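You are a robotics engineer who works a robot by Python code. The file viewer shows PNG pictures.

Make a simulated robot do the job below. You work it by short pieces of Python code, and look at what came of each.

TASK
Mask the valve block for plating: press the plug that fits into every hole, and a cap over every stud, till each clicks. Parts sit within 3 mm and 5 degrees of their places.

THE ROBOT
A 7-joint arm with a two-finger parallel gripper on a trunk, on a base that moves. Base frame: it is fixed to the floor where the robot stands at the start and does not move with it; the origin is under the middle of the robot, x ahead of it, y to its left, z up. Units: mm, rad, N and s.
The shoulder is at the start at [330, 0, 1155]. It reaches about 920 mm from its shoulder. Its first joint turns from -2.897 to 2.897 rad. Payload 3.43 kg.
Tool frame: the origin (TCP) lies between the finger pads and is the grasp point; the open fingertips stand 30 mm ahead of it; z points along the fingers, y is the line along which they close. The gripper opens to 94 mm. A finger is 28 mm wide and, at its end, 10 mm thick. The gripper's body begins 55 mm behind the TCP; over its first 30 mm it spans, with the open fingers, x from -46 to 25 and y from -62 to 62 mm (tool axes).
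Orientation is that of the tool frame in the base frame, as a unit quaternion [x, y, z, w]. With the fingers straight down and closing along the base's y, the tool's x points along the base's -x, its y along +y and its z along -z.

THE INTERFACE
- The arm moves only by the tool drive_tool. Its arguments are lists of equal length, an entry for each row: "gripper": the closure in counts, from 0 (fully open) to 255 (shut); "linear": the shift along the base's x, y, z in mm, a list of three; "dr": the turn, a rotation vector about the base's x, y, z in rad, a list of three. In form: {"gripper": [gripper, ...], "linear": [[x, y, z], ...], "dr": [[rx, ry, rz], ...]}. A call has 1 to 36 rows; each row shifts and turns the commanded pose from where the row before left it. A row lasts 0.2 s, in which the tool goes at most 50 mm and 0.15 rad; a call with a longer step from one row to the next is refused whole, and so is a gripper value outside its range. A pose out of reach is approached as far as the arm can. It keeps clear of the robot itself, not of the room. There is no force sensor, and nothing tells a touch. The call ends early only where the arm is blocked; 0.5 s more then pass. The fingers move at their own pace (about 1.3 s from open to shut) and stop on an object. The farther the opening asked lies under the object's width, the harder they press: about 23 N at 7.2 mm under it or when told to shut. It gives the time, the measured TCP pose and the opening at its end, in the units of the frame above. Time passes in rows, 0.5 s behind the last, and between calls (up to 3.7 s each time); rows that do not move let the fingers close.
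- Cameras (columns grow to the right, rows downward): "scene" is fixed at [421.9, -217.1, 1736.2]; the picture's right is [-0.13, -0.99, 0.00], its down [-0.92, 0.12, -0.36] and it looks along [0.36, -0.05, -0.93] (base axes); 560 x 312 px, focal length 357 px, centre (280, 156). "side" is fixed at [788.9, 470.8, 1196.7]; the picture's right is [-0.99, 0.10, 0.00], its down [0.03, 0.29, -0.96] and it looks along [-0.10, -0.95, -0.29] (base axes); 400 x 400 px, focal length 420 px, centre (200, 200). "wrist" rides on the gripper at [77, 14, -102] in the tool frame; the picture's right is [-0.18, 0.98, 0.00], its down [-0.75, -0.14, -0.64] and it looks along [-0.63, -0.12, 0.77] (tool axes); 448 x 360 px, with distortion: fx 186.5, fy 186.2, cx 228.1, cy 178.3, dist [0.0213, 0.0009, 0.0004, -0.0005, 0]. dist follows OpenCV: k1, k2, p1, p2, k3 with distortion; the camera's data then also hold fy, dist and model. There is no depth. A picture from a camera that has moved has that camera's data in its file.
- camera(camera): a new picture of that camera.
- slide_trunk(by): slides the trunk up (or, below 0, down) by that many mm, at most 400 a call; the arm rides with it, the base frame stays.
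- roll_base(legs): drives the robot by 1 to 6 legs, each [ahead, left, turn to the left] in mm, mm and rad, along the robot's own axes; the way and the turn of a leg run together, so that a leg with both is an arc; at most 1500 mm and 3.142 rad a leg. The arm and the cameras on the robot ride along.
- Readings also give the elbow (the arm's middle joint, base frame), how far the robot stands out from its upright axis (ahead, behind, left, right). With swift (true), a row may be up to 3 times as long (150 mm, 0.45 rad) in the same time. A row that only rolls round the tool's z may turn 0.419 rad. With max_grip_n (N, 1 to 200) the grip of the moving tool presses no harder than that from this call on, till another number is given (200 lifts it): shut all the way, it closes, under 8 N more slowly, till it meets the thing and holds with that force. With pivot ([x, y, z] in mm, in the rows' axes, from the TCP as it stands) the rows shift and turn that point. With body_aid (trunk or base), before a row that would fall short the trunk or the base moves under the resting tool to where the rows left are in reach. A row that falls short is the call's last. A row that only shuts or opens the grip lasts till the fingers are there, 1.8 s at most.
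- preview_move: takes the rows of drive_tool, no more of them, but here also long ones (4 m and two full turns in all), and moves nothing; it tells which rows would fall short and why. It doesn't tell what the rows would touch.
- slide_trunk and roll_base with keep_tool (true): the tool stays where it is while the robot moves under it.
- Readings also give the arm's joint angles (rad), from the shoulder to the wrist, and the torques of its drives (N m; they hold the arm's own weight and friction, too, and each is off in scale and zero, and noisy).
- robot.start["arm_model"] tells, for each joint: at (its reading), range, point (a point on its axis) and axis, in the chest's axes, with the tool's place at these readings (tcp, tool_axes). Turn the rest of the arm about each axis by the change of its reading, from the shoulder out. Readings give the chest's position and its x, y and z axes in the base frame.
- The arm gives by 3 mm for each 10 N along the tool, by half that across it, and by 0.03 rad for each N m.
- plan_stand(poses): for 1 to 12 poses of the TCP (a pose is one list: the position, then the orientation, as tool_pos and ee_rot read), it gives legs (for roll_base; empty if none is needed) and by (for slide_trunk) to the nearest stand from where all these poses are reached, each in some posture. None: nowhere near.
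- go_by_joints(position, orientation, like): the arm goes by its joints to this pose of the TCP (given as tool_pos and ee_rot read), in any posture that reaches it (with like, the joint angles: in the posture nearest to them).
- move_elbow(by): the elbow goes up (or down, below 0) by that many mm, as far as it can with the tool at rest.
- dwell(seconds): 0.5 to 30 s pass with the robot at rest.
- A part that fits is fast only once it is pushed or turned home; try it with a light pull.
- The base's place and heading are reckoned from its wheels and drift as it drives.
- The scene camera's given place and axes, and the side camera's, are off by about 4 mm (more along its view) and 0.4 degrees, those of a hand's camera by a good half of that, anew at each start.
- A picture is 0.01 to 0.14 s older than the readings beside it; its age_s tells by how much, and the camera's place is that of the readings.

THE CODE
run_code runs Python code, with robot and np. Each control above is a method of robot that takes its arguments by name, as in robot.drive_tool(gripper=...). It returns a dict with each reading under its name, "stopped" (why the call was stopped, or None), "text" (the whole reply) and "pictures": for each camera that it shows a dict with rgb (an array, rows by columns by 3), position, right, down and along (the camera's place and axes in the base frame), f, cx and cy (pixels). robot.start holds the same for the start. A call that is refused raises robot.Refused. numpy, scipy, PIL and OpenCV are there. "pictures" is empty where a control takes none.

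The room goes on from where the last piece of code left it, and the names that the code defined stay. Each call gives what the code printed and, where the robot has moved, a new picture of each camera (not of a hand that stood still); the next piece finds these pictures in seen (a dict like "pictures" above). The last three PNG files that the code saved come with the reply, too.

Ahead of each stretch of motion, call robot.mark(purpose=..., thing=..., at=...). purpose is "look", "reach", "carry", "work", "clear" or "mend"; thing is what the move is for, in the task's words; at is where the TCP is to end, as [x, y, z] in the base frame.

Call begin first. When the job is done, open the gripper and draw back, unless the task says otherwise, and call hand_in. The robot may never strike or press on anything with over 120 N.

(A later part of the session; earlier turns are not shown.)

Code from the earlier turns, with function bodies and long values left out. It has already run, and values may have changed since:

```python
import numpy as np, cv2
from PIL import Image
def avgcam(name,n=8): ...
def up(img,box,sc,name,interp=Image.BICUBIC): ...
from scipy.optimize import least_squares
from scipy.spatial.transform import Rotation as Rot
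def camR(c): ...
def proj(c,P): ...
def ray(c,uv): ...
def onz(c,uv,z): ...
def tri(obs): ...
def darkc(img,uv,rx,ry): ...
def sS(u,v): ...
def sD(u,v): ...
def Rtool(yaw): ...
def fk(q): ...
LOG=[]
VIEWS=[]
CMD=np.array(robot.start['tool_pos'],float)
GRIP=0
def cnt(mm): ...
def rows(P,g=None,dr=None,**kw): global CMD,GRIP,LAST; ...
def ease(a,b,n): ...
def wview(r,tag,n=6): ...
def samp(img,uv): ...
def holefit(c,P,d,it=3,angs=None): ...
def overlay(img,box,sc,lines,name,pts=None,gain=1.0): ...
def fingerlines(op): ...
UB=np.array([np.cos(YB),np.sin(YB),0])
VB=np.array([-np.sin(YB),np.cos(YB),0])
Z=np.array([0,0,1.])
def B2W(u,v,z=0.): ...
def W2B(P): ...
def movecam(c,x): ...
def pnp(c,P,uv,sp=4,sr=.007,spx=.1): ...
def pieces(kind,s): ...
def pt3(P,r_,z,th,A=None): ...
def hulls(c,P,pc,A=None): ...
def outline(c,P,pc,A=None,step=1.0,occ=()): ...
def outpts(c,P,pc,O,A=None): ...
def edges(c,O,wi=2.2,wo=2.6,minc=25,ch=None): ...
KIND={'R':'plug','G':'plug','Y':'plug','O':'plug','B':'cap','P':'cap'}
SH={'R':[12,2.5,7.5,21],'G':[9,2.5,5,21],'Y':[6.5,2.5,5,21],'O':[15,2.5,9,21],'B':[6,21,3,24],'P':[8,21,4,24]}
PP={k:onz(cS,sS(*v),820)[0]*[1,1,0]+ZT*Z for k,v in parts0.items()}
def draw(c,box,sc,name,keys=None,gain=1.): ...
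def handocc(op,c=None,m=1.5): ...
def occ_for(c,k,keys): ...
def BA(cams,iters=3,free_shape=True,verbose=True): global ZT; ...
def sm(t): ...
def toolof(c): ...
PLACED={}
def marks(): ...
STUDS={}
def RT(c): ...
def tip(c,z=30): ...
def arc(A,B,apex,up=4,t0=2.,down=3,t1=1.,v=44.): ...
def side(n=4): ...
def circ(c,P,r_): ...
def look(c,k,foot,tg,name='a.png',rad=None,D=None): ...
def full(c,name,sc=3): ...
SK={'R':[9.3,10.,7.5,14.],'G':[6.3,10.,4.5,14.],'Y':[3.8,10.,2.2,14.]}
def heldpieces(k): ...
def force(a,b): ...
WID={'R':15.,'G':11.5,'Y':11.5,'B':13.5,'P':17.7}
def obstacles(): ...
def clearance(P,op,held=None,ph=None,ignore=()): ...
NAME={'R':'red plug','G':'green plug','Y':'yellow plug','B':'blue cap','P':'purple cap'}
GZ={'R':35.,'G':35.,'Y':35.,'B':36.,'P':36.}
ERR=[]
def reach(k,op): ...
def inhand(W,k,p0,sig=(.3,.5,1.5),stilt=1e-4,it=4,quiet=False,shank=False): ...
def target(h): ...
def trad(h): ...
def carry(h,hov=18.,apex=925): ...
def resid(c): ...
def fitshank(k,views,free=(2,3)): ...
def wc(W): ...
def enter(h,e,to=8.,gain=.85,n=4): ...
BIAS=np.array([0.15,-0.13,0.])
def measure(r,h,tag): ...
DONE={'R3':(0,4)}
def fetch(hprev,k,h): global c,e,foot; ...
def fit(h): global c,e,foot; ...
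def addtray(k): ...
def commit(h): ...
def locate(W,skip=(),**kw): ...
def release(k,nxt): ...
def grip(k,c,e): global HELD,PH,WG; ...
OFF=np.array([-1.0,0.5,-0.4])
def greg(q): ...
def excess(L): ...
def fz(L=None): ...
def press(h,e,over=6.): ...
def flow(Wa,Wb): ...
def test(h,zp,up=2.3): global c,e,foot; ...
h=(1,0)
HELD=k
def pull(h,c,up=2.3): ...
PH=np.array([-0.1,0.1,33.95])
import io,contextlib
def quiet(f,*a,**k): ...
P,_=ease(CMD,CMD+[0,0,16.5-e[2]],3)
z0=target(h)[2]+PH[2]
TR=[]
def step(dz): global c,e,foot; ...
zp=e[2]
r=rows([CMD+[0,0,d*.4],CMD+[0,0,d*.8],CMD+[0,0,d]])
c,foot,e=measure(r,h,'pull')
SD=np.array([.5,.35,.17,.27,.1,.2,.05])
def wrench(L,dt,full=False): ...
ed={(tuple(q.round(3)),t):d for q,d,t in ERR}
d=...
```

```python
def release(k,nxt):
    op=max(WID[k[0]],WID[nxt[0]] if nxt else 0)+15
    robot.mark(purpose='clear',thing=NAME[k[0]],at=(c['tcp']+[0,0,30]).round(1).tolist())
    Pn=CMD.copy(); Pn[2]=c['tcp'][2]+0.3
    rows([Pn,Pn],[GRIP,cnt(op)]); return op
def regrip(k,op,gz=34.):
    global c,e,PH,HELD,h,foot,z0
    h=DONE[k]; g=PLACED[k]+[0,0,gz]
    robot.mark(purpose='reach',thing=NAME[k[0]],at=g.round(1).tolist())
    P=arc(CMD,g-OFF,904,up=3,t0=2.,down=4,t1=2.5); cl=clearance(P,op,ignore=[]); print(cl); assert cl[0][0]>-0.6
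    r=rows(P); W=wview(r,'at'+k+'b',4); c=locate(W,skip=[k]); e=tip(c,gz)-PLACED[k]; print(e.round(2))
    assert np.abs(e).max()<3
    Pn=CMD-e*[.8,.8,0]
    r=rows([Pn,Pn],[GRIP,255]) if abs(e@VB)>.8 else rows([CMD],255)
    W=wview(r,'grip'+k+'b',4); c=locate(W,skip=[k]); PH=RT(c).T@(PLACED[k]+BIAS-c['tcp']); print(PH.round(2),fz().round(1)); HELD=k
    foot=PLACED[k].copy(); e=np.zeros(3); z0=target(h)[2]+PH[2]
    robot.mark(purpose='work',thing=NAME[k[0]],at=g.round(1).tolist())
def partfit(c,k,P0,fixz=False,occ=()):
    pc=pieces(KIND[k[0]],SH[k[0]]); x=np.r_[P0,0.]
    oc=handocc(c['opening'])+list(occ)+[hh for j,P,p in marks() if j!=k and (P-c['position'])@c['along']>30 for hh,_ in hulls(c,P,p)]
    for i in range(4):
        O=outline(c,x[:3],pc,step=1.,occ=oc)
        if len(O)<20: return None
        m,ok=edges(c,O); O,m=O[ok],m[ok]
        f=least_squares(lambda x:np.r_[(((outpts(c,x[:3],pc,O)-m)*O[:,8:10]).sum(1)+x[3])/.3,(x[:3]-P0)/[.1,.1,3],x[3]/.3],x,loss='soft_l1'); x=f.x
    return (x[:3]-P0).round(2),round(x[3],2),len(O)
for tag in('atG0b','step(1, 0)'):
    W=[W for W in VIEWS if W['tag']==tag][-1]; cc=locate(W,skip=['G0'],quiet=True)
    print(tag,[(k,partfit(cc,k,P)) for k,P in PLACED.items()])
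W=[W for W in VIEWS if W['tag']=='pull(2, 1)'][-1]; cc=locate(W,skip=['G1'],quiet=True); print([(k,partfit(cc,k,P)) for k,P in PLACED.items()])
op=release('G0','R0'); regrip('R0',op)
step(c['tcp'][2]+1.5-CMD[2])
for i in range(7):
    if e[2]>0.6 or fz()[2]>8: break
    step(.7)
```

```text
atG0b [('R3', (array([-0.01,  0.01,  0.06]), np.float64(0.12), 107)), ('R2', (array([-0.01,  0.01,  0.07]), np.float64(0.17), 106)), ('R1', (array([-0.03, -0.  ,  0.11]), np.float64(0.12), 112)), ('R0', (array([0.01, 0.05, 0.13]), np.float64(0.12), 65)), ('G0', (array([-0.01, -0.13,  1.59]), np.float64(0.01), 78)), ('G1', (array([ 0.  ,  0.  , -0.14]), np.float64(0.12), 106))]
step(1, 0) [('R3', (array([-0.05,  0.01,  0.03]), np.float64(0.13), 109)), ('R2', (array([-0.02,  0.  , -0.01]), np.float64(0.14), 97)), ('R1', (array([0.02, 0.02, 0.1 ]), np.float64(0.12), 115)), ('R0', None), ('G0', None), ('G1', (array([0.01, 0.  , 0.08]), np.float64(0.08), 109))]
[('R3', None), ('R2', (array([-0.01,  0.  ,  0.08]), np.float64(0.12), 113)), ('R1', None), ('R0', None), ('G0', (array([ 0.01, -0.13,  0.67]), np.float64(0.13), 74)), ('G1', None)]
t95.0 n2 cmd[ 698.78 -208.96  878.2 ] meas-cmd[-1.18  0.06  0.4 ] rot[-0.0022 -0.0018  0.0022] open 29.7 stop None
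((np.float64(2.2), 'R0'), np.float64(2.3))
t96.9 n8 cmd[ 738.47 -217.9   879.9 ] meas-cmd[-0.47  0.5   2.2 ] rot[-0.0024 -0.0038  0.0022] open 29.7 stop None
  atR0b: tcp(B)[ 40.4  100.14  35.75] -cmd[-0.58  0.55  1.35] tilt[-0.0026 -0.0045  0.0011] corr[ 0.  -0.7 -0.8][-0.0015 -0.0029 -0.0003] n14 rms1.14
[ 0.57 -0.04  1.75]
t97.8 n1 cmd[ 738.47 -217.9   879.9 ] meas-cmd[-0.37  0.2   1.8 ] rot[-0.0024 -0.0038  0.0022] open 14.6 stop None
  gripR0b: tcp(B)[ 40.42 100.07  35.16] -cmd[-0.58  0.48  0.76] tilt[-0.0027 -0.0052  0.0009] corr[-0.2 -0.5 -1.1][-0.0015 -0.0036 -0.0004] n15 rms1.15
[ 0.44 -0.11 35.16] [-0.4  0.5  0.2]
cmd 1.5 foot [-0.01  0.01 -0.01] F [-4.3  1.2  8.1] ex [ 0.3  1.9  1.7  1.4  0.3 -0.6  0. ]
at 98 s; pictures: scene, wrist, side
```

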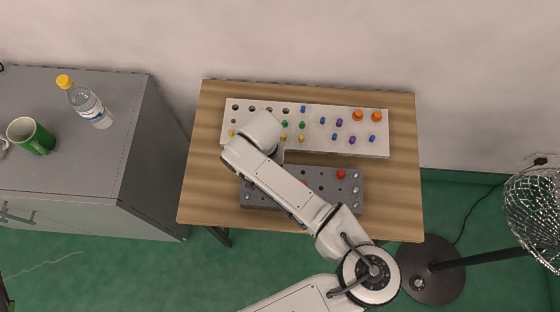

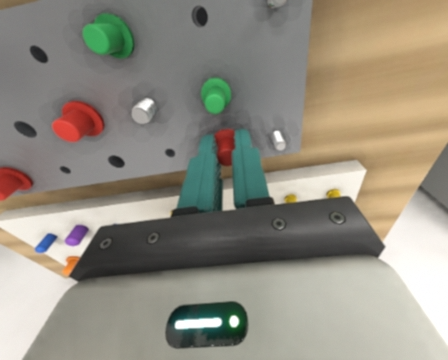

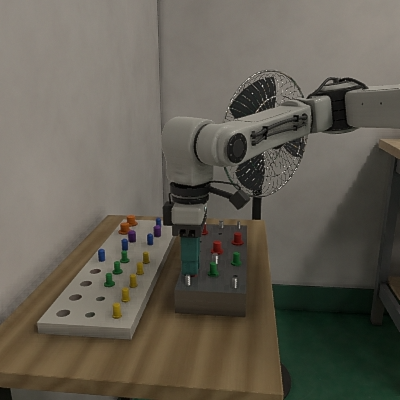

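```python
GZ.update(R=34.7,G=34.7,Y=34.7); OFF=np.array([-0.9,0.2,-0.3])
def press(h,e,over=13.):
    d=np.r_[0,0,-e[2]-over]; n=max(3,int(np.ceil(-d[2]/4.5))); t=np.arange(1,n+1)/n
    r=rows(CMD+np.outer(np.sin(t*np.pi/2),d)); print('  force',fz().round(1)); return measure(r,h,'press')
RES={}
def test(h,zp,up=1.4,need=4.8):
    global c,foot,e
    d=c['tcp'][2]+up-CMD[2]
    r=rows([CMD+[0,0,d*.4],CMD+[0,0,d*.8],CMD+[0,0,d]]); print('  force',fz().round(1)); c,foot,e=measure(r,h,'pull')
    for i in range(5):
        if e[2]-zp>0.4: print('== LOOSE'); return False
        if fz()[2]>need: print('== holds',HELD,h); RES[HELD]=(h,round(fz()[2],1),round(e[2]-zp,2)); return True
        r=rows([CMD+[0,0,.45]]); print('  force',fz().round(1)); c,foot,e=measure(r,h,'pull')
    ok=e[2]-zp<0.4 and fz()[2]>need; print('== last',ok); RES[HELD]=(h,round(fz()[2],1),round(e[2]-zp,2)); return ok
def fit(h):
    global c,foot,e
    if HELD[0] in SK: inhand(VIEWS[-1],HELD,PH,sig=(1,.3,.05),stilt=.05,shank=True)
    assert np.hypot(e[0],e[1])<4
    c,foot,e=enter(h,e)
    assert e[2]<10.3,'did not enter'
    c,foot,e=press(h,e); zp=e[2]
    assert -4<zp<.6,'not flush'
    assert test(h,zp),'came loose'
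def fetch(hprev,k,h):
    global c,foot,e
    kp=commit(hprev) if HELD not in PLACED else HELD
    op=release(kp,k); c,e=reach(k,op)
    assert np.hypot(e[0],e[1])<4 and abs(e[2])<4
    grip(k,c,e); c,foot,e=carry(h)
def reach(k,op):
    g=PP[k]+[0,0,GZ[k[0]]]
    robot.mark(purpose='reach',thing=NAME[k[0]],at=g.round(1).tolist())
    P=arc(CMD,g-OFF,914,up=3,t0=1.9,down=5,t1=2.6)
    cl=clearance(P,op); print('clear',cl)
    assert cl[0][0]>-0.6 and (cl[0][0]>1.5 or cl[0][1] in(k,list(DONE)[-1],HELD)),'path too close'
    r=rows(P); W=wview(r,'at'+k,4); c=locate(W,skip=[k]); e=tip(c,GZ[k[0]])-PP[k]
    print('  grip err (u,v,z)',np.round([e@UB,e@VB,e[2]],2)); ERR.append((W['q'],c['tcp']-CMD,'reach')); return c,e
def heights(c):
    out=[]
    for k,P in PLACED.items():
        if k!=HELD and (P-c['position'])@c['along']>30:
            u=proj(c,P)[0]
            if 10<u[0]<438 and 10<u[1]<215:
                f=partfit(c,k,P)
                if f and f[2]>55: out.append(f"{k}:{f[0][2]:+.2f}")
    print('  heights',' '.join(out))
heights(c)
fetch((0,0),'G2',(0,2)); h=(0,2); fit(h); heights(c); D=look(c,HELD,target(h),target(h),rad=trad(h))
```

```text
heights R3:-0.10 R1:+0.17 G0:+0.77 G1:-0.20
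t99.1 n2 cmd[ 738.47 -217.9   880.95] meas-cmd[-1.07  0.6   1.35] rot[ 0.0016 -0.0042 -0.0018] open 29.6 stop None
clear ((np.float64(2.2), 'R0'), np.float64(5.2))
t101.5 n10 cmd[ 887.19 -239.55  855.3 ] meas-cmd[0.21 0.35 1.8 ] rot[ 0.004  -0.0004  0.0002] open 29.6 stop None
  atG2: tcp(B)[190.73 110.2   11.41] -cmd[-0.24  0.27  1.61] tilt[ 0.0029 -0.0035  0.0015] corr[ 0.3 -0.3 -0.7][ 0.001  -0.0028  0.0007] n15 rms0.49
  grip err (u,v,z) [0.73 0.33 1.91]
t102.4 n1 cmd[ 887.19 -239.55  855.3 ] meas-cmd[0.21 0.15 1.4 ] rot[ 0.004  -0.0004  0.0002] open 10.6 stop None
  gripG2: tcp(B)[190.64 109.95  11.03] -cmd[-0.39  0.03  1.23] tilt[ 0.0029 -0.0041  0.0013] corr[ 0.1 -0.5 -0.7][ 0.0008 -0.0036  0.0006] n15 rms0.48
  before [ 0.74 -0.33 36.6 ] after [ 0.66 -0.08 36.23]
  in hand [ 0.29  0.01 36.28] tilt -0.0 n 27 rms 0.29
clear ((np.float64(17.5), 'R1'), np.float64(5.0))
t105.1 n12 cmd[ 717.52 -315.41  900.08] meas-cmd[-1.22 -1.59  0.82] rot[ 0.004  -0.0004  0.0002] open 10.6 stop None
   hover (0, 2) foot-target [-0.93 -1.08 19.03] tcp-cmd [-1.87 -1.    0.73] tilt [-0.0003 -0.0051  0.0014] n 19 rms 0.74
  in hand [ 0.56  0.1  36.28] tilt -0.003 n 24 rms 0.17
t106.1 n4 cmd[ 718.31 -314.5   889.05] meas-cmd[-0.41 -0.8   1.15] rot[ 0.0018 -0.0022  0.0002] open 10.6 stop None
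   enter (0, 2) foot-target [-0.01  0.28  9.68] tcp-cmd [-1.82 -0.5   2.41] tilt [-0.0018 -0.0075  0.0014] n 19 rms 0.8
t107.6 n6 cmd[ 718.31 -314.5   866.37] meas-cmd[-1.61 -1.1  12.93] rot[-0.0024 -0.0038  0.0002] open 10.7 stop None
  force [  1.6   0.2 -26. ]
   press (0, 2) foot-target [ 0.54 -0.08 -3.02] tcp-cmd [-1.44 -0.69 12.39] tilt [-0.0066 -0.012   0.0018] n 18 rms 0.94
t108.4 n3 cmd[ 718.31 -314.5   880.16] meas-cmd[-1.61 -1.1  -0.86] rot[-0.0024 -0.0038  0.0002] open 10.4 stop None
  force [-4.5  4.2  7.5]
   pull (0, 2) foot-target [ 0.55 -0.07 -3.16] tcp-cmd [-1.41 -0.72 -1.53] tilt [-0.0055 -0.0113  0.0015] n 18 rms 0.94
== holds G2 (0, 2)
  heights R3:+0.29 R2:+0.14 R1:-0.15 R0:-0.31 G0:+0.56
at 108 s; pictures: scene, wrist, side, a.png
```

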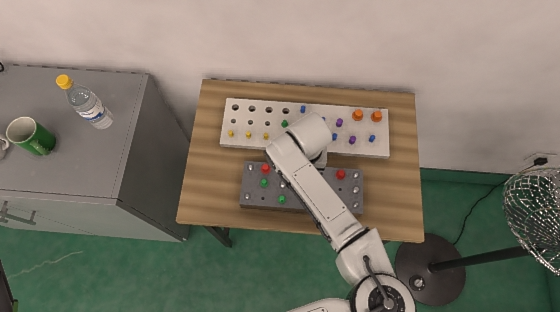

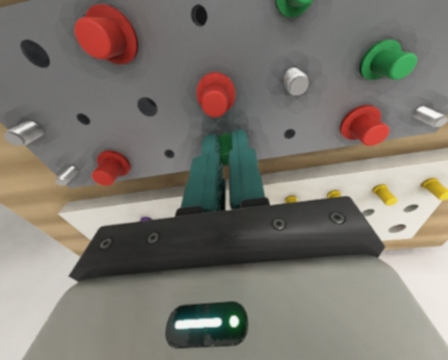

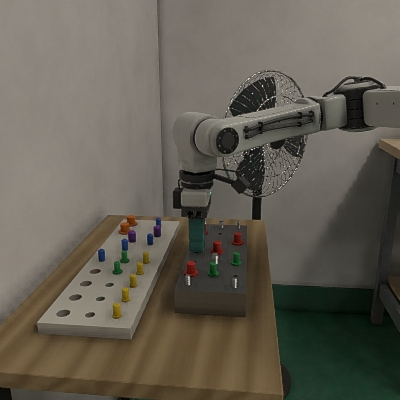

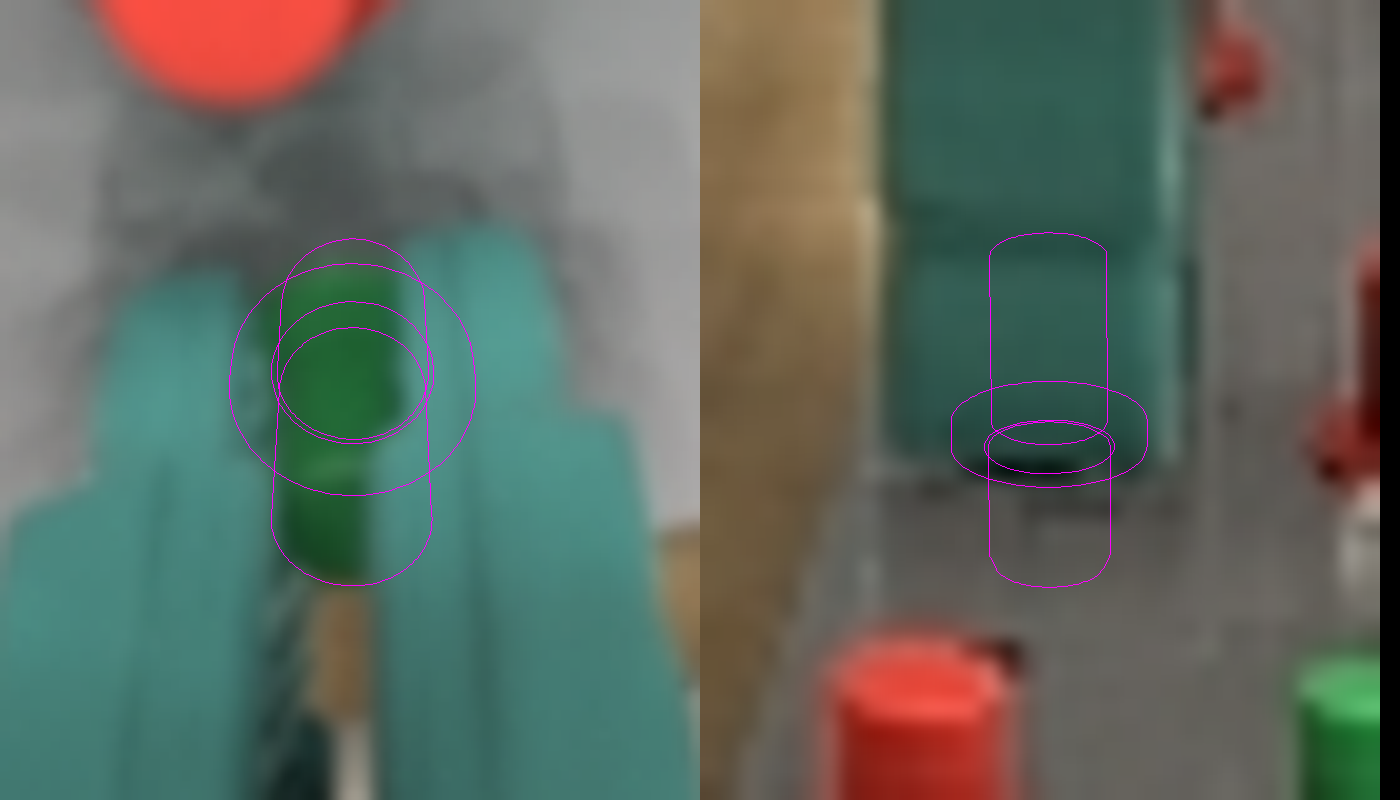

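```python
LC={}
def loc(i,skip):
    key=(i,tuple(skip))
    if key not in LC: LC[key]=locate(VIEWS[i],skip=list(skip),quiet=True)
    return LC[key]
def multifit(k,cams,P0,show=False):
    pc=pieces(KIND[k[0]],SH[k[0]]); x=np.r_[P0,0,0,0.]; A=lambda x:Rot.from_rotvec([x[3],x[4],0]).as_matrix()
    for i in range(4):
        obs=[]
        for c in cams:
            if (P0-c['position'])@c['along']<30: continue
            oc=(handocc(c['opening']) if 'opening' in c else [])+[hh for j,P,p in marks() if j!=k and (P-c['position'])@c['along']>30 for hh,_ in hulls(c,P,p)]
            oc+=[hh for j,(P,s) in STUDS.items() if np.linalg.norm(P-P0)>5 and (P-c['position'])@c['along']>30 for hh,_ in hulls(c,P,pieces('stud',s))]
            O=outline(c,x[:3],pc,A(x),step=1.,occ=oc)
            if len(O)<10: continue
            m,ok=edges(c,O)
            if ok.sum()>8: obs.append((c,O[ok],m[ok]))
        if not obs: return None
        f=least_squares(lambda x:np.concatenate([(((outpts(c,x[:3],pc,O,A(x))-m)*O[:,8:10]).sum(1)+x[5])/.3 for c,O,m in obs]+[(x[:3]-P0)/3,x[3:5]/.1,x[5:]/.3]),x,x_scale=[1,1,1,.02,.02,.1],loss='soft_l1'); x=f.x
    sd=np.sqrt(np.diag(np.linalg.inv(f.jac.T@f.jac)))
    print(k,'off',(x[:3]-P0).round(2),'sd',sd[:3].round(2),'tilt deg',np.degrees(x[3:5]).round(1),'bias',x[5].round(2),[len(o[1]) for o in obs]); return x
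tags=[W['tag'] for W in VIEWS]
idx=[tags.index('atR0b'),tags.index('gripR0b'),tags.index('hover(0, 2)'),tags.index('enter(0, 2)'),len(tags)-1]
cams=[loc(i,['G0','R0','G2']) for i in idx]
for k in('G0','G1','R0','R1','R2','R3'): multifit(k,cams if k!='R0' else cams[2:],PLACED[k])
print('before, loose:')
cams0=[loc(tags.index(t),['G0','G1']) for t in('hover(2, 1)','enter(2, 1)','atG0b')]
multifit('G0',cams0,PLACED['G0'])
ims=[]
for cc,k in[(cams[0],'G0'),(cams[0],'G1'),(cams[2],'G0')]:
    u,v=proj(cc,PLACED[k]+[0,0,8])[0].astype(int); v=max(v,30)
    ims.append(overlay(cc['rgb'],(u-28,v-30,min(448,u+28),v+30),9,[np.vstack([a,a[:1]]) for a,_ in hulls(cc,PLACED[k],pieces('plug',SH['G']))],None))
I=Image.new('RGB',(1512,540))
for i,a in enumerate(ims): I.paste(a,(504*i,0))
I.save('a.png')
```

```text
G0 off [ 0.01 -0.13  0.95] sd [0.02 0.02 0.04] tilt deg [-0.6 -0.4] bias 0.13 [97, 97, 128, 138, 158]
G1 off [ 0.   -0.22 -0.66] sd [0.01 0.02 0.05] tilt deg [ 0.  -0.4] bias 0.24 [150, 152, 47, 48, 49]
R0 off [ 0.26  0.19 -0.37] sd [0.22 0.16 0.34] tilt deg [-0.3 -0.3] bias 0.17 [121, 126, 140]
R1 off [ 0.04 -0.01  0.22] sd [0.02 0.02 0.04] tilt deg [-0.4 -0.4] bias 0.15 [142, 144, 101, 111, 123]
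R2 off [-0.04 -0.14  0.09] sd [0.03 0.1  0.23] tilt deg [-0.3 -0.2] bias 0.16 [153, 166, 188]
R3 off [ 0.08 -0.06  0.02] sd [0.04 0.09 0.08] tilt deg [-0.3 -0.5] bias 0.11 [73, 72, 99, 106, 115]
before, loose:
G0 off [ 0.8  -0.34  0.13] sd [0.12 0.04 0.15] tilt deg [-0.4 -1. ] bias 0.19 [68, 71, 76]
at 108 s; pictures: a.png
```

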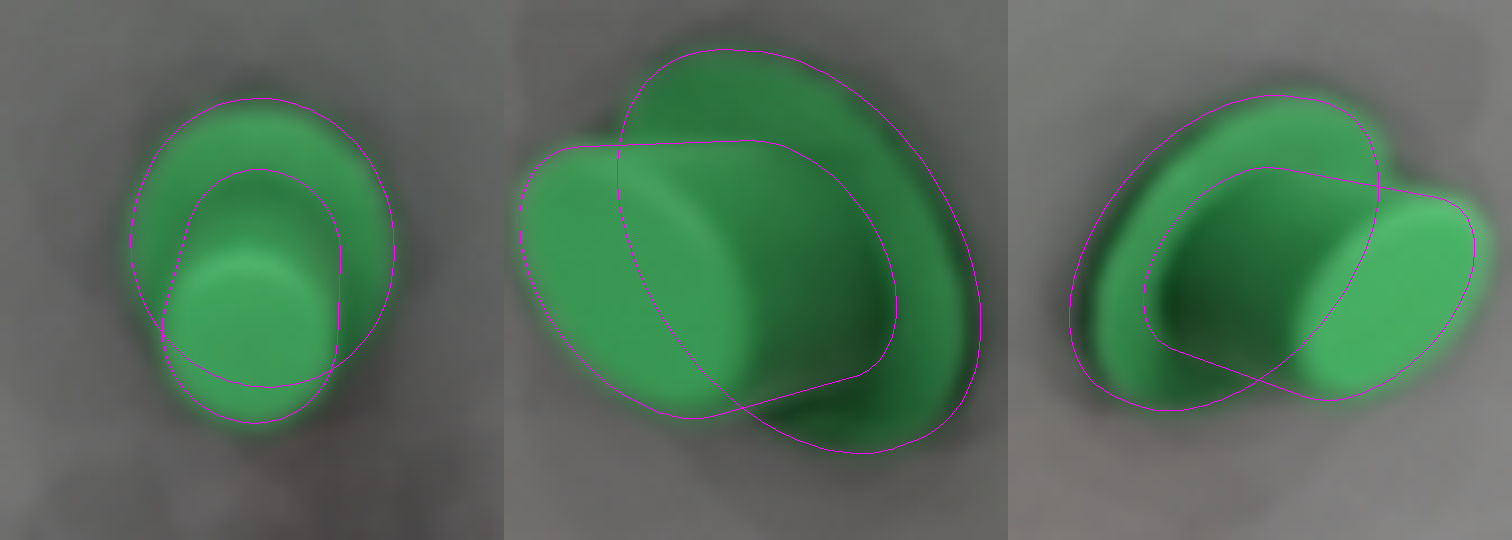

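```python
D=side(8)
def topedge(c,k,P,ch=None):
    pc=pieces(KIND[k[0]],SH[k[0]]); O=outline(c,P,pc,step=.4)
    res=[]
    for sel in (O[:,9]<-.85,O[:,9]>.85):
        Oo=O[sel]; m,ok=edges(c,Oo,1.8,2.0,minc=8,ch=ch); d=((m-Oo[:,6:8])[:,1])[ok]
        sc=(proj(c,P)[0,1]-proj(c,P+Z)[0,1]); res.append(round(-np.median(d)/sc,2) if len(d) else None)
    return res
for k in('G0','G1','R0','R2'): print(k,topedge(D,k,PLACED[k]),topedge(D,k,PLACED[k],[-1,1,0]),partfit(dict(D,opening=0),k,PLACED[k]) if 0 else '')
for k in('G3','G4'): print(k,topedge(D,k,PP[k]),topedge(D,k,PP[k],[-1,1,0]))
overlay(D['rgb'],(180,240,250,295),18,[np.vstack([a,a[:1]]) for k in('G0','G1','R0') for a,_ in hulls(D,PLACED[k],pieces('plug',SH[k[0]]))],'a.png',gain=1.8)
up(D['rgb']*1.8,(180,240,250,295),18,'b.png')
```

```text
G0 [np.float64(1.16), np.float64(0.02)] [np.float64(0.94), np.float64(0.82)] 
G1 [np.float64(0.38), np.float64(-0.54)] [np.float64(0.58), np.float64(0.64)] 
R0 [np.float64(0.52), np.float64(0.1)] [np.float64(0.48), np.float64(0.85)] 
R2 [np.float64(0.52), np.float64(-0.29)] [np.float64(0.64), np.float64(0.65)] 
G3 [np.float64(0.17), np.float64(0.08)] [np.float64(-0.02), np.float64(0.58)]
G4 [np.float64(0.67), np.float64(0.04)] [np.float64(0.13), np.float64(0.69)]
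at 108 s; pictures: a.png, b.png
```

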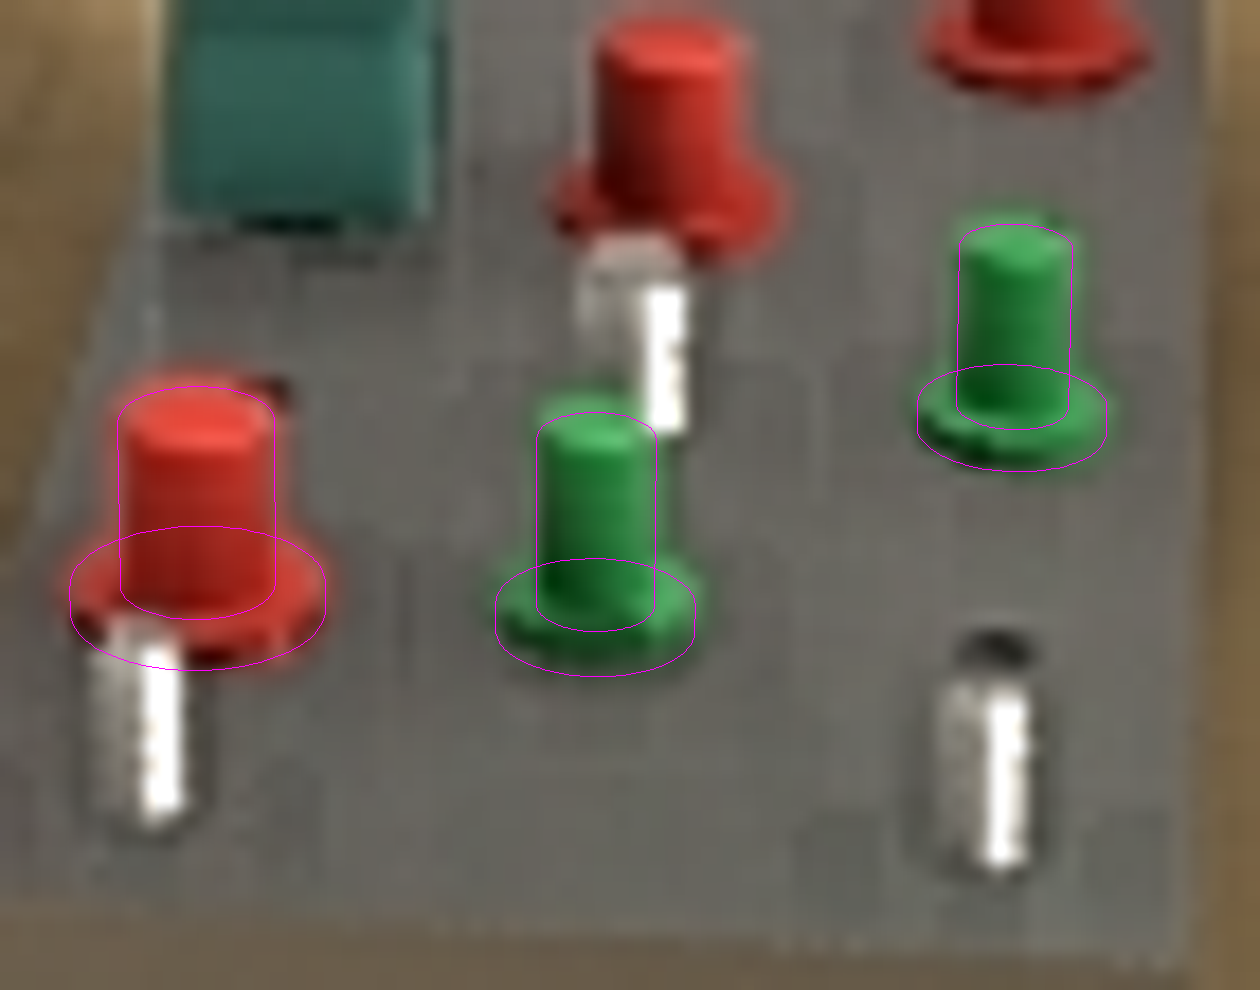

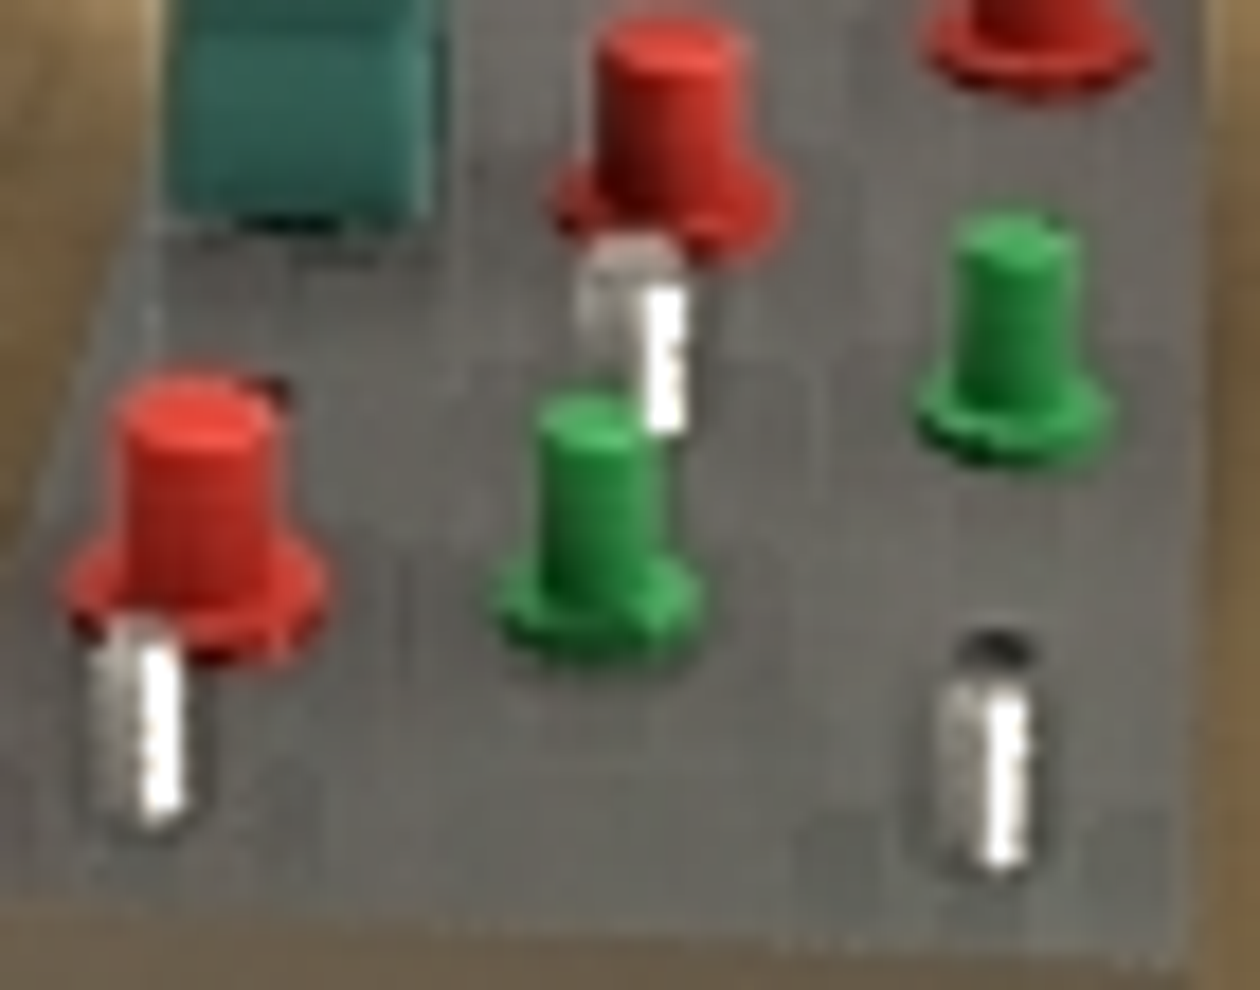

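```python
KZ=2.7
def zoff(): 
    """vertical offset of the arm's aim, from the last reading"""
    return (c['tcp'][2]-CMD[2])+fz()[2]/KZ
def release(k,nxt):
    op=max(WID[k[0]],WID[nxt[0]] if nxt else 0)+15
    robot.mark(purpose='clear',thing=NAME[k[0]],at=(c['tcp']+[0,0,30]).round(1).tolist())
    Pn=CMD.copy(); Pn[2]-=(max(fz()[2],0)+1.5)/KZ
    rows([Pn,Pn],[GRIP,cnt(op)]); return op
def test(h,zp,o,need=3.8):
    global c,foot,e
    up=float(np.clip(1.5-o,-.5,2.3)); d=c['tcp'][2]+up-CMD[2]; print('  offset',round(o,2),'up',round(up,2))
    r=rows([CMD+[0,0,d*.4],CMD+[0,0,d*.8],CMD+[0,0,d]]); print('  force',fz().round(1)); c,foot,e=measure(r,h,'pull')
    for i in range(4):
        if e[2]-zp>0.4: print('== LOOSE'); return False
        if fz()[2]>need: break
        r=rows([CMD+[0,0,float(np.clip((need+.5-fz()[2])/KZ*.8,.3,1.2))]]); print('  force',fz().round(1)); c,foot,e=measure(r,h,'pull')
    ok=e[2]-zp<0.4 and fz()[2]>need; print('== holds' if ok else '== NOT OK',HELD,h); RES[HELD]=(h,round(fz()[2],1),round(e[2]-zp,2)); return ok
def fit(h,over=12.):
    global c,foot,e
    if HELD[0] in SK: inhand(VIEWS[-1],HELD,PH,sig=(1,.3,.05),stilt=.05,shank=True)
    assert np.hypot(e[0],e[1])<4
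    c,foot,e=enter(h,e); o1=zoff()
    assert e[2]<10.3 or fz()[2]>-4,'did not enter'
    c,foot,e=press(h,e,over+max(PH[2]-34.,0)*.7); zp=e[2]; o2=zoff()
    assert -4.5<zp<.6,'not flush'
    assert test(h,zp,max(o1,(o1+o2)/2)),'came loose'
fetch((0,2),'G3',(1,3)); h=(1,3); heights(c); fit(h); heights(c)
```

```text
t109.7 n2 cmd[ 718.31 -314.5   876.83] meas-cmd[-1.71 -0.2   1.47] rot[-0.0016  0.0042  0.0022] open 26.7 stop None
clear ((np.float64(2.2), 'G2'), np.float64(1.0))
t112.3 n11 cmd[ 876.63 -288.42  855.3 ] meas-cmd[-0.73 -0.88  2.1 ] rot[-0.0022 -0.0018  0.0022] open 26.7 stop None
  atG3: tcp(B)[190.45  59.42  11.85] -cmd[-0.68 -0.44  2.05] tilt[ 0.0012 -0.0045  0.0008] corr[-1.  -0.6 -0.2][ 0.0017 -0.0047  0.0001] n16 rms0.55
  grip err (u,v,z) [ 0.49 -0.51  2.35]
t113.3 n1 cmd[ 876.63 -288.42  855.3 ] meas-cmd[-0.33  0.52  3.1 ] rot[-0.0022 -0.0018  0.0022] open 10.7 stop None
  gripG3: tcp(B)[190.35  59.48  12.23] -cmd[-0.77 -0.36  2.43] tilt[ 0.001  -0.0046  0.0011] corr[-0.6  1.  -0.5][ 0.0018 -0.0047  0.0006] n16 rms0.54
  before [ 0.5   0.5  37.05] after [ 0.41  0.45 37.43]
  in hand [-0.01 -0.05 37.45] tilt -0.0 n 29 rms 0.29
clear ((np.float64(7.6), 'G2'), np.float64(5.0))
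t116.4 n13 cmd[ 667.57 -355.72  901.25] meas-cmd[0.43 0.32 1.05] rot[-0.002   0.0002  0.0022] open 10.7 stop None
   hover (1, 3) foot-target [-0.11  0.45 19.38] tcp-cmd [-1.04  0.52  1.08] tilt [-0.     -0.0049  0.0006] n 15 rms 0.85
  heights R2:-0.13 R1:+0.33 R0:+0.06 G0:+0.89 G1:-0.19 G2:-0.17
  in hand [ 0.28  0.06 37.45] tilt 0.003 n 27 rms 0.21
t117.4 n4 cmd[ 667.67 -356.1   889.87] meas-cmd[0.03 1.1  2.33] rot[-0.0024 -0.0038  0.0022] open 10.7 stop None
   enter (1, 3) foot-target [0.13 0.07 8.47] tcp-cmd [-0.94  0.58  1.54] tilt [-0.0015 -0.006   0.0011] n 15 rms 0.9
t118.8 n6 cmd[ 667.67 -356.1   866.99] meas-cmd[-1.57 -0.2  13.21] rot[-0.0009 -0.008   0.0022] open 10.9 stop None
  force [  1.1  -3.7 -25.5]
   press (1, 3) foot-target [ 0.48 -0.1  -3.28] tcp-cmd [-0.79  0.44 12.67] tilt [-0.0025 -0.0114  0.0024] n 14 rms 0.83
  offset 2.37 up -0.5
t119.6 n3 cmd[ 667.67 -356.1   879.17] meas-cmd[-1.57 -0.2   1.03] rot[-0.0009 -0.008   0.0002] open 10.6 stop None
  force [-3.6  0.6  2.7]
   pull (1, 3) foot-target [ 0.49 -0.07 -3.45] tcp-cmd [-0.76  0.46  0.33] tilt [-0.0021 -0.011   0.0019] n 14 rms 0.8
t119.9 n1 cmd[ 667.67 -356.1   879.64] meas-cmd[-1.57 -0.2   0.56] rot[-0.0009 -0.008   0.0002] open 10.6 stop None
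  force [-3.1  0.3  1.8]
   pull (1, 3) foot-target [ 0.49 -0.08 -3.45] tcp-cmd [-0.76  0.45 -0.14] tilt [-0.002  -0.0108  0.0017] n 14 rms 0.8
t120.2 n1 cmd[ 667.67 -356.1   880.39] meas-cmd[-1.57 -0.2  -0.19] rot[-0.0009 -0.008   0.0002] open 10.6 stop None
  force [-4.8  1.4  6.6]
   pull (1, 3) foot-target [ 0.49 -0.08 -3.45] tcp-cmd [-0.75  0.44 -0.89] tilt [-0.0018 -0.0107  0.0017] n 14 rms 0.79
== holds G3 (1, 3)
  heights R2:+0.08 R1:+0.23 R0:+0.10 G0:+0.92 G1:-0.17 G2:+0.00
at 120 s; pictures: scene, wrist, side
```

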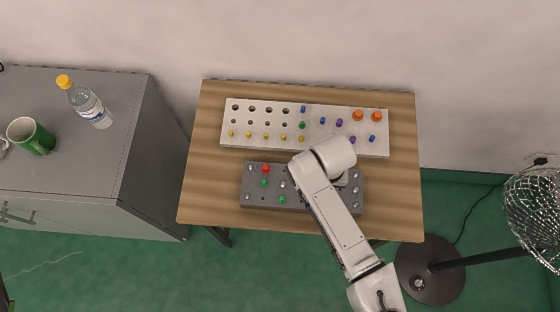

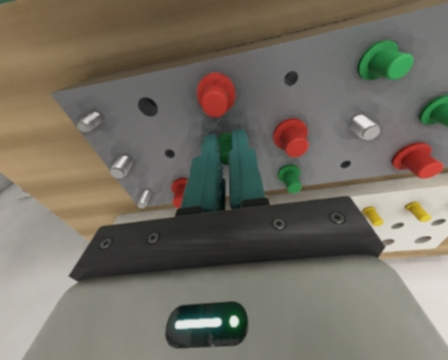

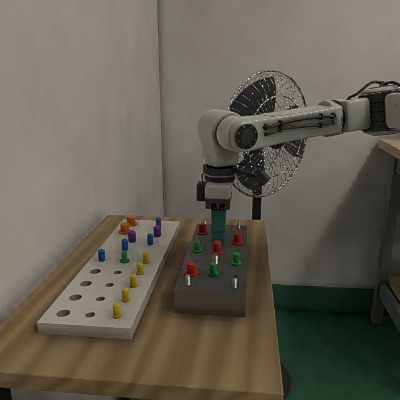

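```python
def updoff():
    global OFF
    fr=np.array([d for q,d,t in ERR if t in('reach','grip','hover')][-3:])
    OFF=np.array([-0.9,0.2,0.])*.5+fr.mean(0)*.5; OFF[2]=fr[:,2].mean()*.65
def fetch(hprev,k,h,**kw):
    global c,foot,e
    kp=commit(hprev) if HELD not in PLACED else HELD
    op=release(kp,k); updoff(); c,e=reach(k,op)
    assert np.hypot(e[0],e[1])<4 and abs(e[2])<4
    grip(k,c,e); updoff(); c,foot,e=carry(h,**kw)
fetch((1,3),'G4',(2,4)); h=(2,4); heights(c); fit(h); heights(c)
```

```text
t121.1 n2 cmd[ 667.67 -356.1   877.37] meas-cmd[-0.37  0.5   1.63] rot[ 0.002  -0.0002  0.0022] open 26.7 stop None
clear ((np.float64(2.9), 'G3'), np.float64(3.1))
t124.0 n12 cmd[ 866.03 -337.14  853.8 ] meas-cmd[-0.43 -0.16  2.4 ] rot[0.     0.     0.0022] open 26.7 stop None
  atG4: tcp(B)[190.39   9.61  10.3 ] -cmd[-0.66 -0.39  2.  ] tilt[ 0.0006 -0.0011  0.0029] corr[-0.4  0.1  0.5][ 0.001  -0.0031  0.0028] n15 rms0.57
  grip err (u,v,z) [ 0.32 -0.36  0.8 ]
t124.9 n1 cmd[ 866.03 -337.14  853.8 ] meas-cmd[ 0.17 -0.56  1.2 ] rot[0.     0.     0.0022] open 10.7 stop None
  gripG4: tcp(B)[190.52   9.18   9.93] -cmd[-0.63 -0.83  1.63] tilt[ 0.0008 -0.0011  0.0025] corr[-0.8  0.2 -0. ][ 0.002  -0.0036 -0.0001] n15 rms0.58
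  before [ 0.32  0.36 35.5 ] after [ 0.45  0.78 35.13]
  in hand [ 0.06 -0.03 35.09] tilt -0.0 n 28 rms 0.24
clear ((np.float64(12.1), 'G3'), np.float64(5.0))
t128.1 n14 cmd[ 617.91 -395.95  897.57] meas-cmd[-1.51 -1.35  0.83] rot[0.     0.     0.0022] open 10.7 stop None
   hover (2, 4) foot-target [-1.8  -0.15 17.51] tcp-cmd [-2.54 -0.3   0.53] tilt [ 0.0001 -0.0015  0.0018] n 14 rms 0.6
  heights R2:+0.39 R1:+0.10 R0:-0.19 G1:-0.03 G3:-0.37
  in hand [ 0.13 -0.03 35.09] tilt -0.017 n 24 rms 0.13
t129.2 n4 cmd[ 619.44 -395.82  888.06] meas-cmd[-0.74 -0.58  3.34] rot[-0.004   0.0004  0.0022] open 10.7 stop None
   enter (2, 4) foot-target [ 0.24  0.49 10.02] tcp-cmd [-2.05  0.31  2.56] tilt [-0.0027 -0.0021  0.0013] n 13 rms 0.56
t130.4 n6 cmd[ 619.44 -395.82  865.27] meas-cmd[-0.94 -1.28 12.23] rot[-0.0042 -0.0016  0.0042] open 10.7 stop None
  force [  4.3  -0.9 -28.6]
   press (2, 4) foot-target [ 0.53 -0.11 -2.49] tcp-cmd [-1.82 -0.26 12.83] tilt [-0.0036 -0.0039  0.0022] n 13 rms 0.53
  offset 1.9 up -0.4
t131.2 n3 cmd[ 619.44 -395.82  877.7 ] meas-cmd[-0.94 -1.38 -0.2 ] rot[-0.002   0.0002  0.0022] open 10.9 stop None
  force [0.4 1.1 1.5]
   pull (2, 4) foot-target [ 0.52 -0.07 -2.52] tcp-cmd [-1.81 -0.3   0.37] tilt [-0.0014 -0.0033  0.0013] n 13 rms 0.58
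t131.6 n1 cmd[ 619.44 -395.82  878.53] meas-cmd[-0.94 -1.38 -1.03] rot[-0.002   0.0002  0.0022] open 10.9 stop None
  force [-0.6  1.4  6. ]
   pull (2, 4) foot-target [ 0.53 -0.07 -2.57] tcp-cmd [-1.8  -0.3  -0.51] tilt [-0.0011 -0.0034  0.0018] n 13 rms 0.54
== holds G4 (2, 4)
  heights R2:+0.26 R1:+0.09 G1:+0.09 G3:-0.16
at 132 s; pictures: scene, wrist, side
```

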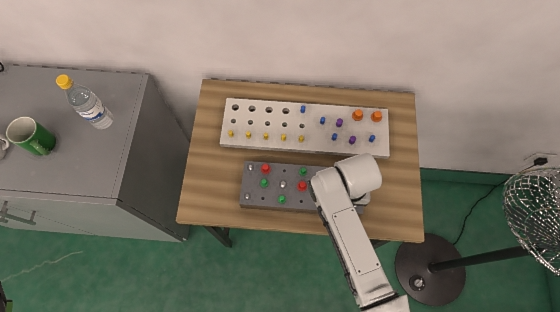

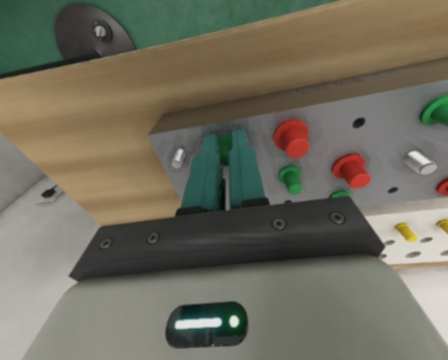

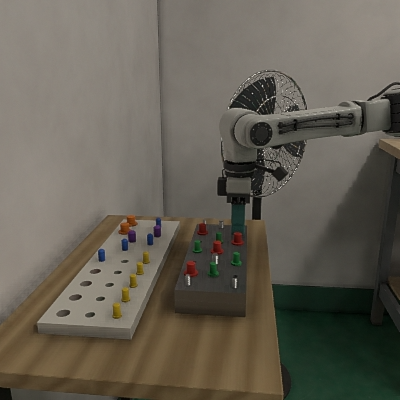

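```python
fetch((2,4),'Y4',(1,4)); h=(1,4); heights(c); D=look(c,HELD,foot,target(h),rad=trad(h))
inhand(VIEWS[-1],HELD,PH,sig=(1,.3,.05),stilt=.05,shank=True)
a=overlay(VIEWS[-1]['rgb'],(202,112,250,175),12,[],None,gain=1.3)
u,v=proj(D,foot)[0].astype(int); b=overlay(D['rgb'],(u-14,v-12,u+14,v+18),25,[],None,gain=1.8)
I=Image.new('RGB',(1280,756));I.paste(a,(0,0));I.paste(b,(580,0));I.save('b.png')
```

```text
t132.7 n2 cmd[ 619.44 -395.82  875.75] meas-cmd[ 0.26 -1.18  0.75] rot[-0.002   0.0002  0.0042] open 26.6 stop None
clear ((np.float64(3.0), 'G4'), np.float64(1.2))
t135.7 n13 cmd[ 822.27 -327.43  854.1 ] meas-cmd[ 0.23 -1.47  1.6 ] rot[-0.0002 -0.002   0.0022] open 26.6 stop None
  atY4: tcp(B)[145.1   10.32   9.99] -cmd[-1.02  0.16  1.39] tilt[ 0.0003 -0.0034  0.0031] corr[-0.2 -0.4 -1.1][-0.0001 -0.0053  0.0006] n13 rms0.48
  grip err (u,v,z) [0.11 0.35 0.49]
t136.4 n1 cmd[ 822.27 -327.43  854.1 ] meas-cmd[ 0.23 -1.67  1.5 ] rot[-0.0002 -0.002   0.0022] open 10.5 stop None
  gripY4: tcp(B)[145.22  10.03   9.81] -cmd[-0.97 -0.15  1.22] tilt[ 0.0001 -0.0036  0.0028] corr[-0.3 -0.5 -1.2][-0.0003 -0.0055  0.0004] n13 rms0.47
  before [ 0.11 -0.35 35.19] after [ 0.24 -0.06 35.01]
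  in hand [-0.14 -0.03 34.85] tilt -0.0 n 25 rms 0.21
clear ((np.float64(8.9), 'R3'), np.float64(5.0))
t138.9 n11 cmd[ 657.18 -404.42  897.67] meas-cmd[-0.38 -0.48  2.03] rot[-0.0002 -0.002   0.0022] open 10.5 stop None
   hover (1, 4) foot-target [ 0.17  0.12 19.59] tcp-cmd [-0.97  0.01  2.27] tilt [ 0.0009 -0.0026  0.0023] n 16 rms 0.67
  heights R2:+0.43 R1:+0.21 G2:-0.17 G3:-0.23 G4:+0.02
  in hand [-0.15 -0.08 34.85] tilt -0.003 n 22 rms 0.15
at 139 s; pictures: scene, wrist, side, a.png, b.png
```

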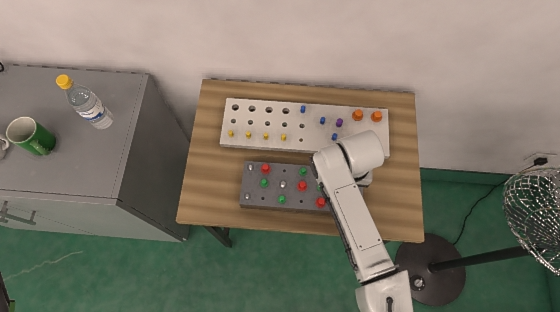

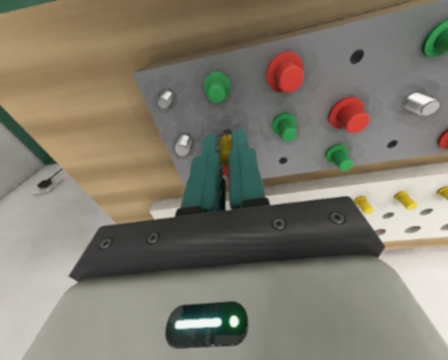

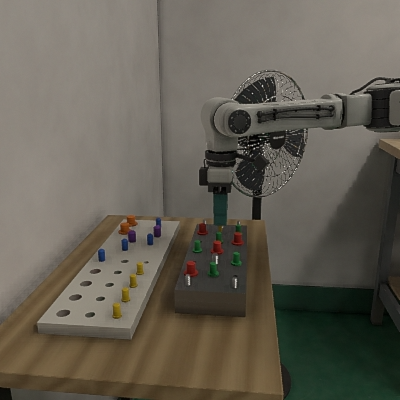

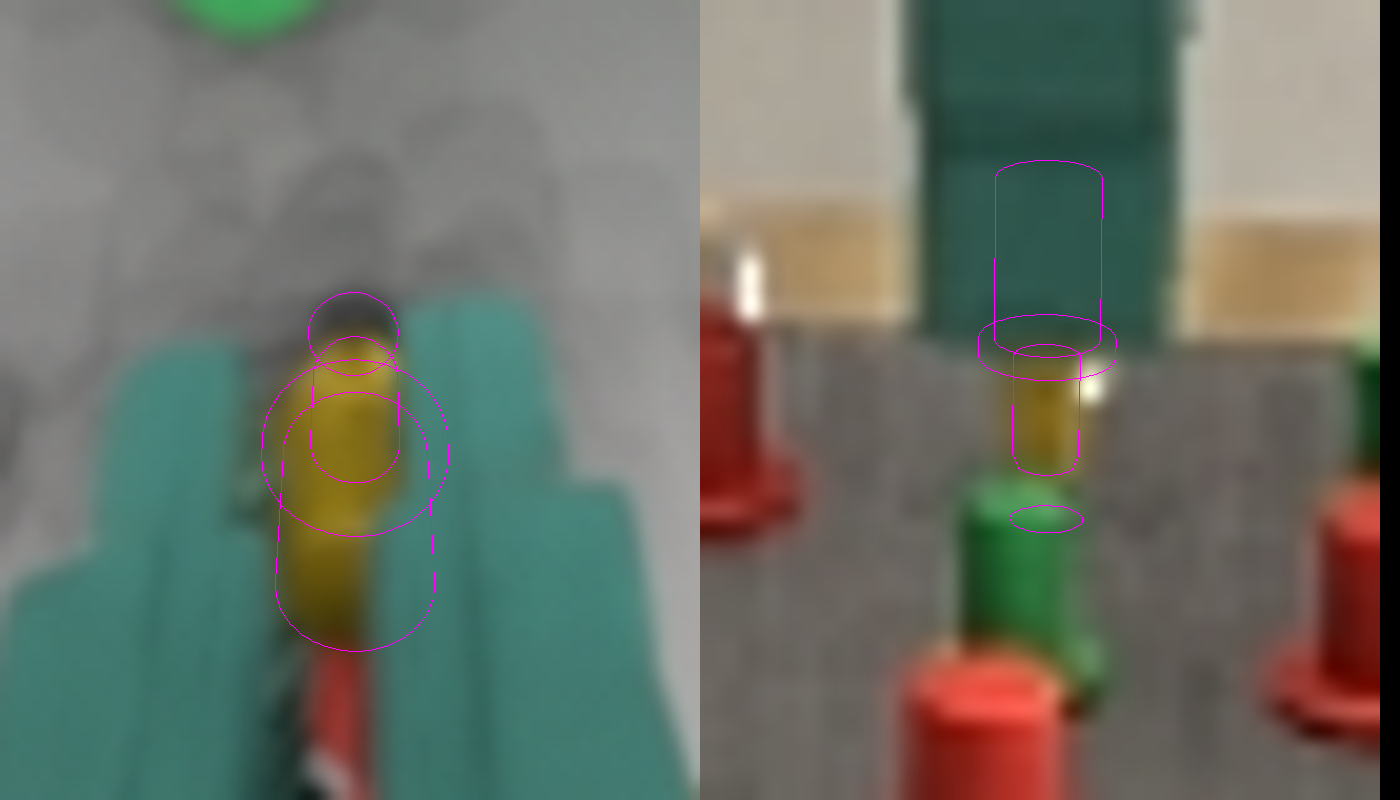

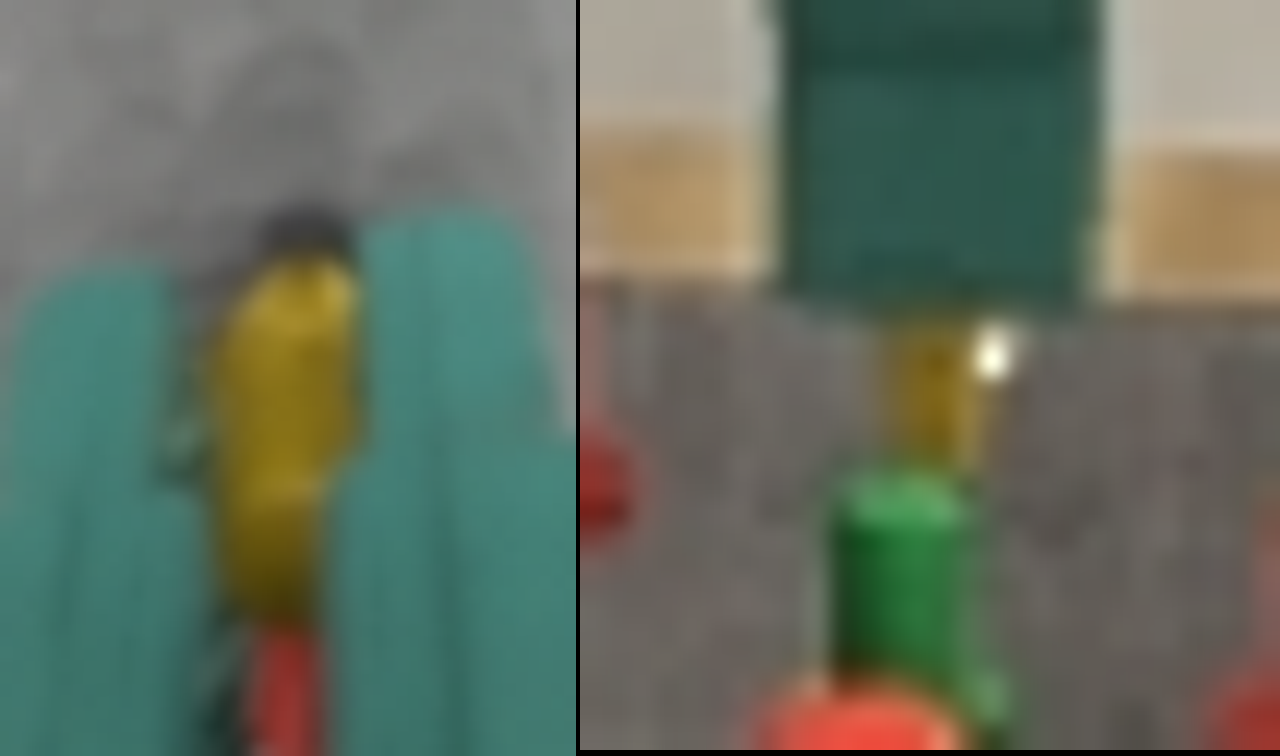

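```python
fit(h); heights(c); D=look(c,HELD,target(h),target(h),rad=trad(h))
```

```text
in hand [-0.15 -0.08 34.85] tilt -0.003 n 22 rms 0.15
t139.9 n4 cmd[ 657.03 -404.53  886.08] meas-cmd[-0.63 -1.07  2.82] rot[-0.0002 -0.002   0.0042] open 10.5 stop None
   enter (1, 4) foot-target [-0.07 -0.1   8.39] tcp-cmd [-1.07 -0.09  2.66] tilt [ 0.0004 -0.0027  0.0024] n 13 rms 0.71
t141.1 n5 cmd[ 657.03 -404.53  865.09] meas-cmd[-0.03 -0.77 13.31] rot[ 0.0013 -0.0062  0.0042] open 10.9 stop None
  force [  0.4  -6.4 -25.5]
   press (1, 4) foot-target [ 0.38 -0.08 -1.61] tcp-cmd [-0.83 -0.08 13.65] tilt [ 0.0005 -0.0084  0.0049] n 12 rms 0.69
  offset 3.42 up -0.5
t141.9 n3 cmd[ 657.03 -404.53  878.24] meas-cmd[-0.03 -0.77  0.06] rot[-0.0006 -0.006   0.0022] open 10.7 stop None
  force [-3.8  1.4  5.8]
   pull (1, 4) foot-target [ 0.41 -0.06 -1.94] tcp-cmd [-0.8  -0.03  0.17] tilt [-0.0002 -0.0087  0.0033] n 12 rms 0.74
== holds Y4 (1, 4)
  heights R2:+0.41 R1:+0.14 G2:-0.04 G3:-0.19 G4:-0.03
at 142 s; pictures: scene, wrist, side, a.png
```

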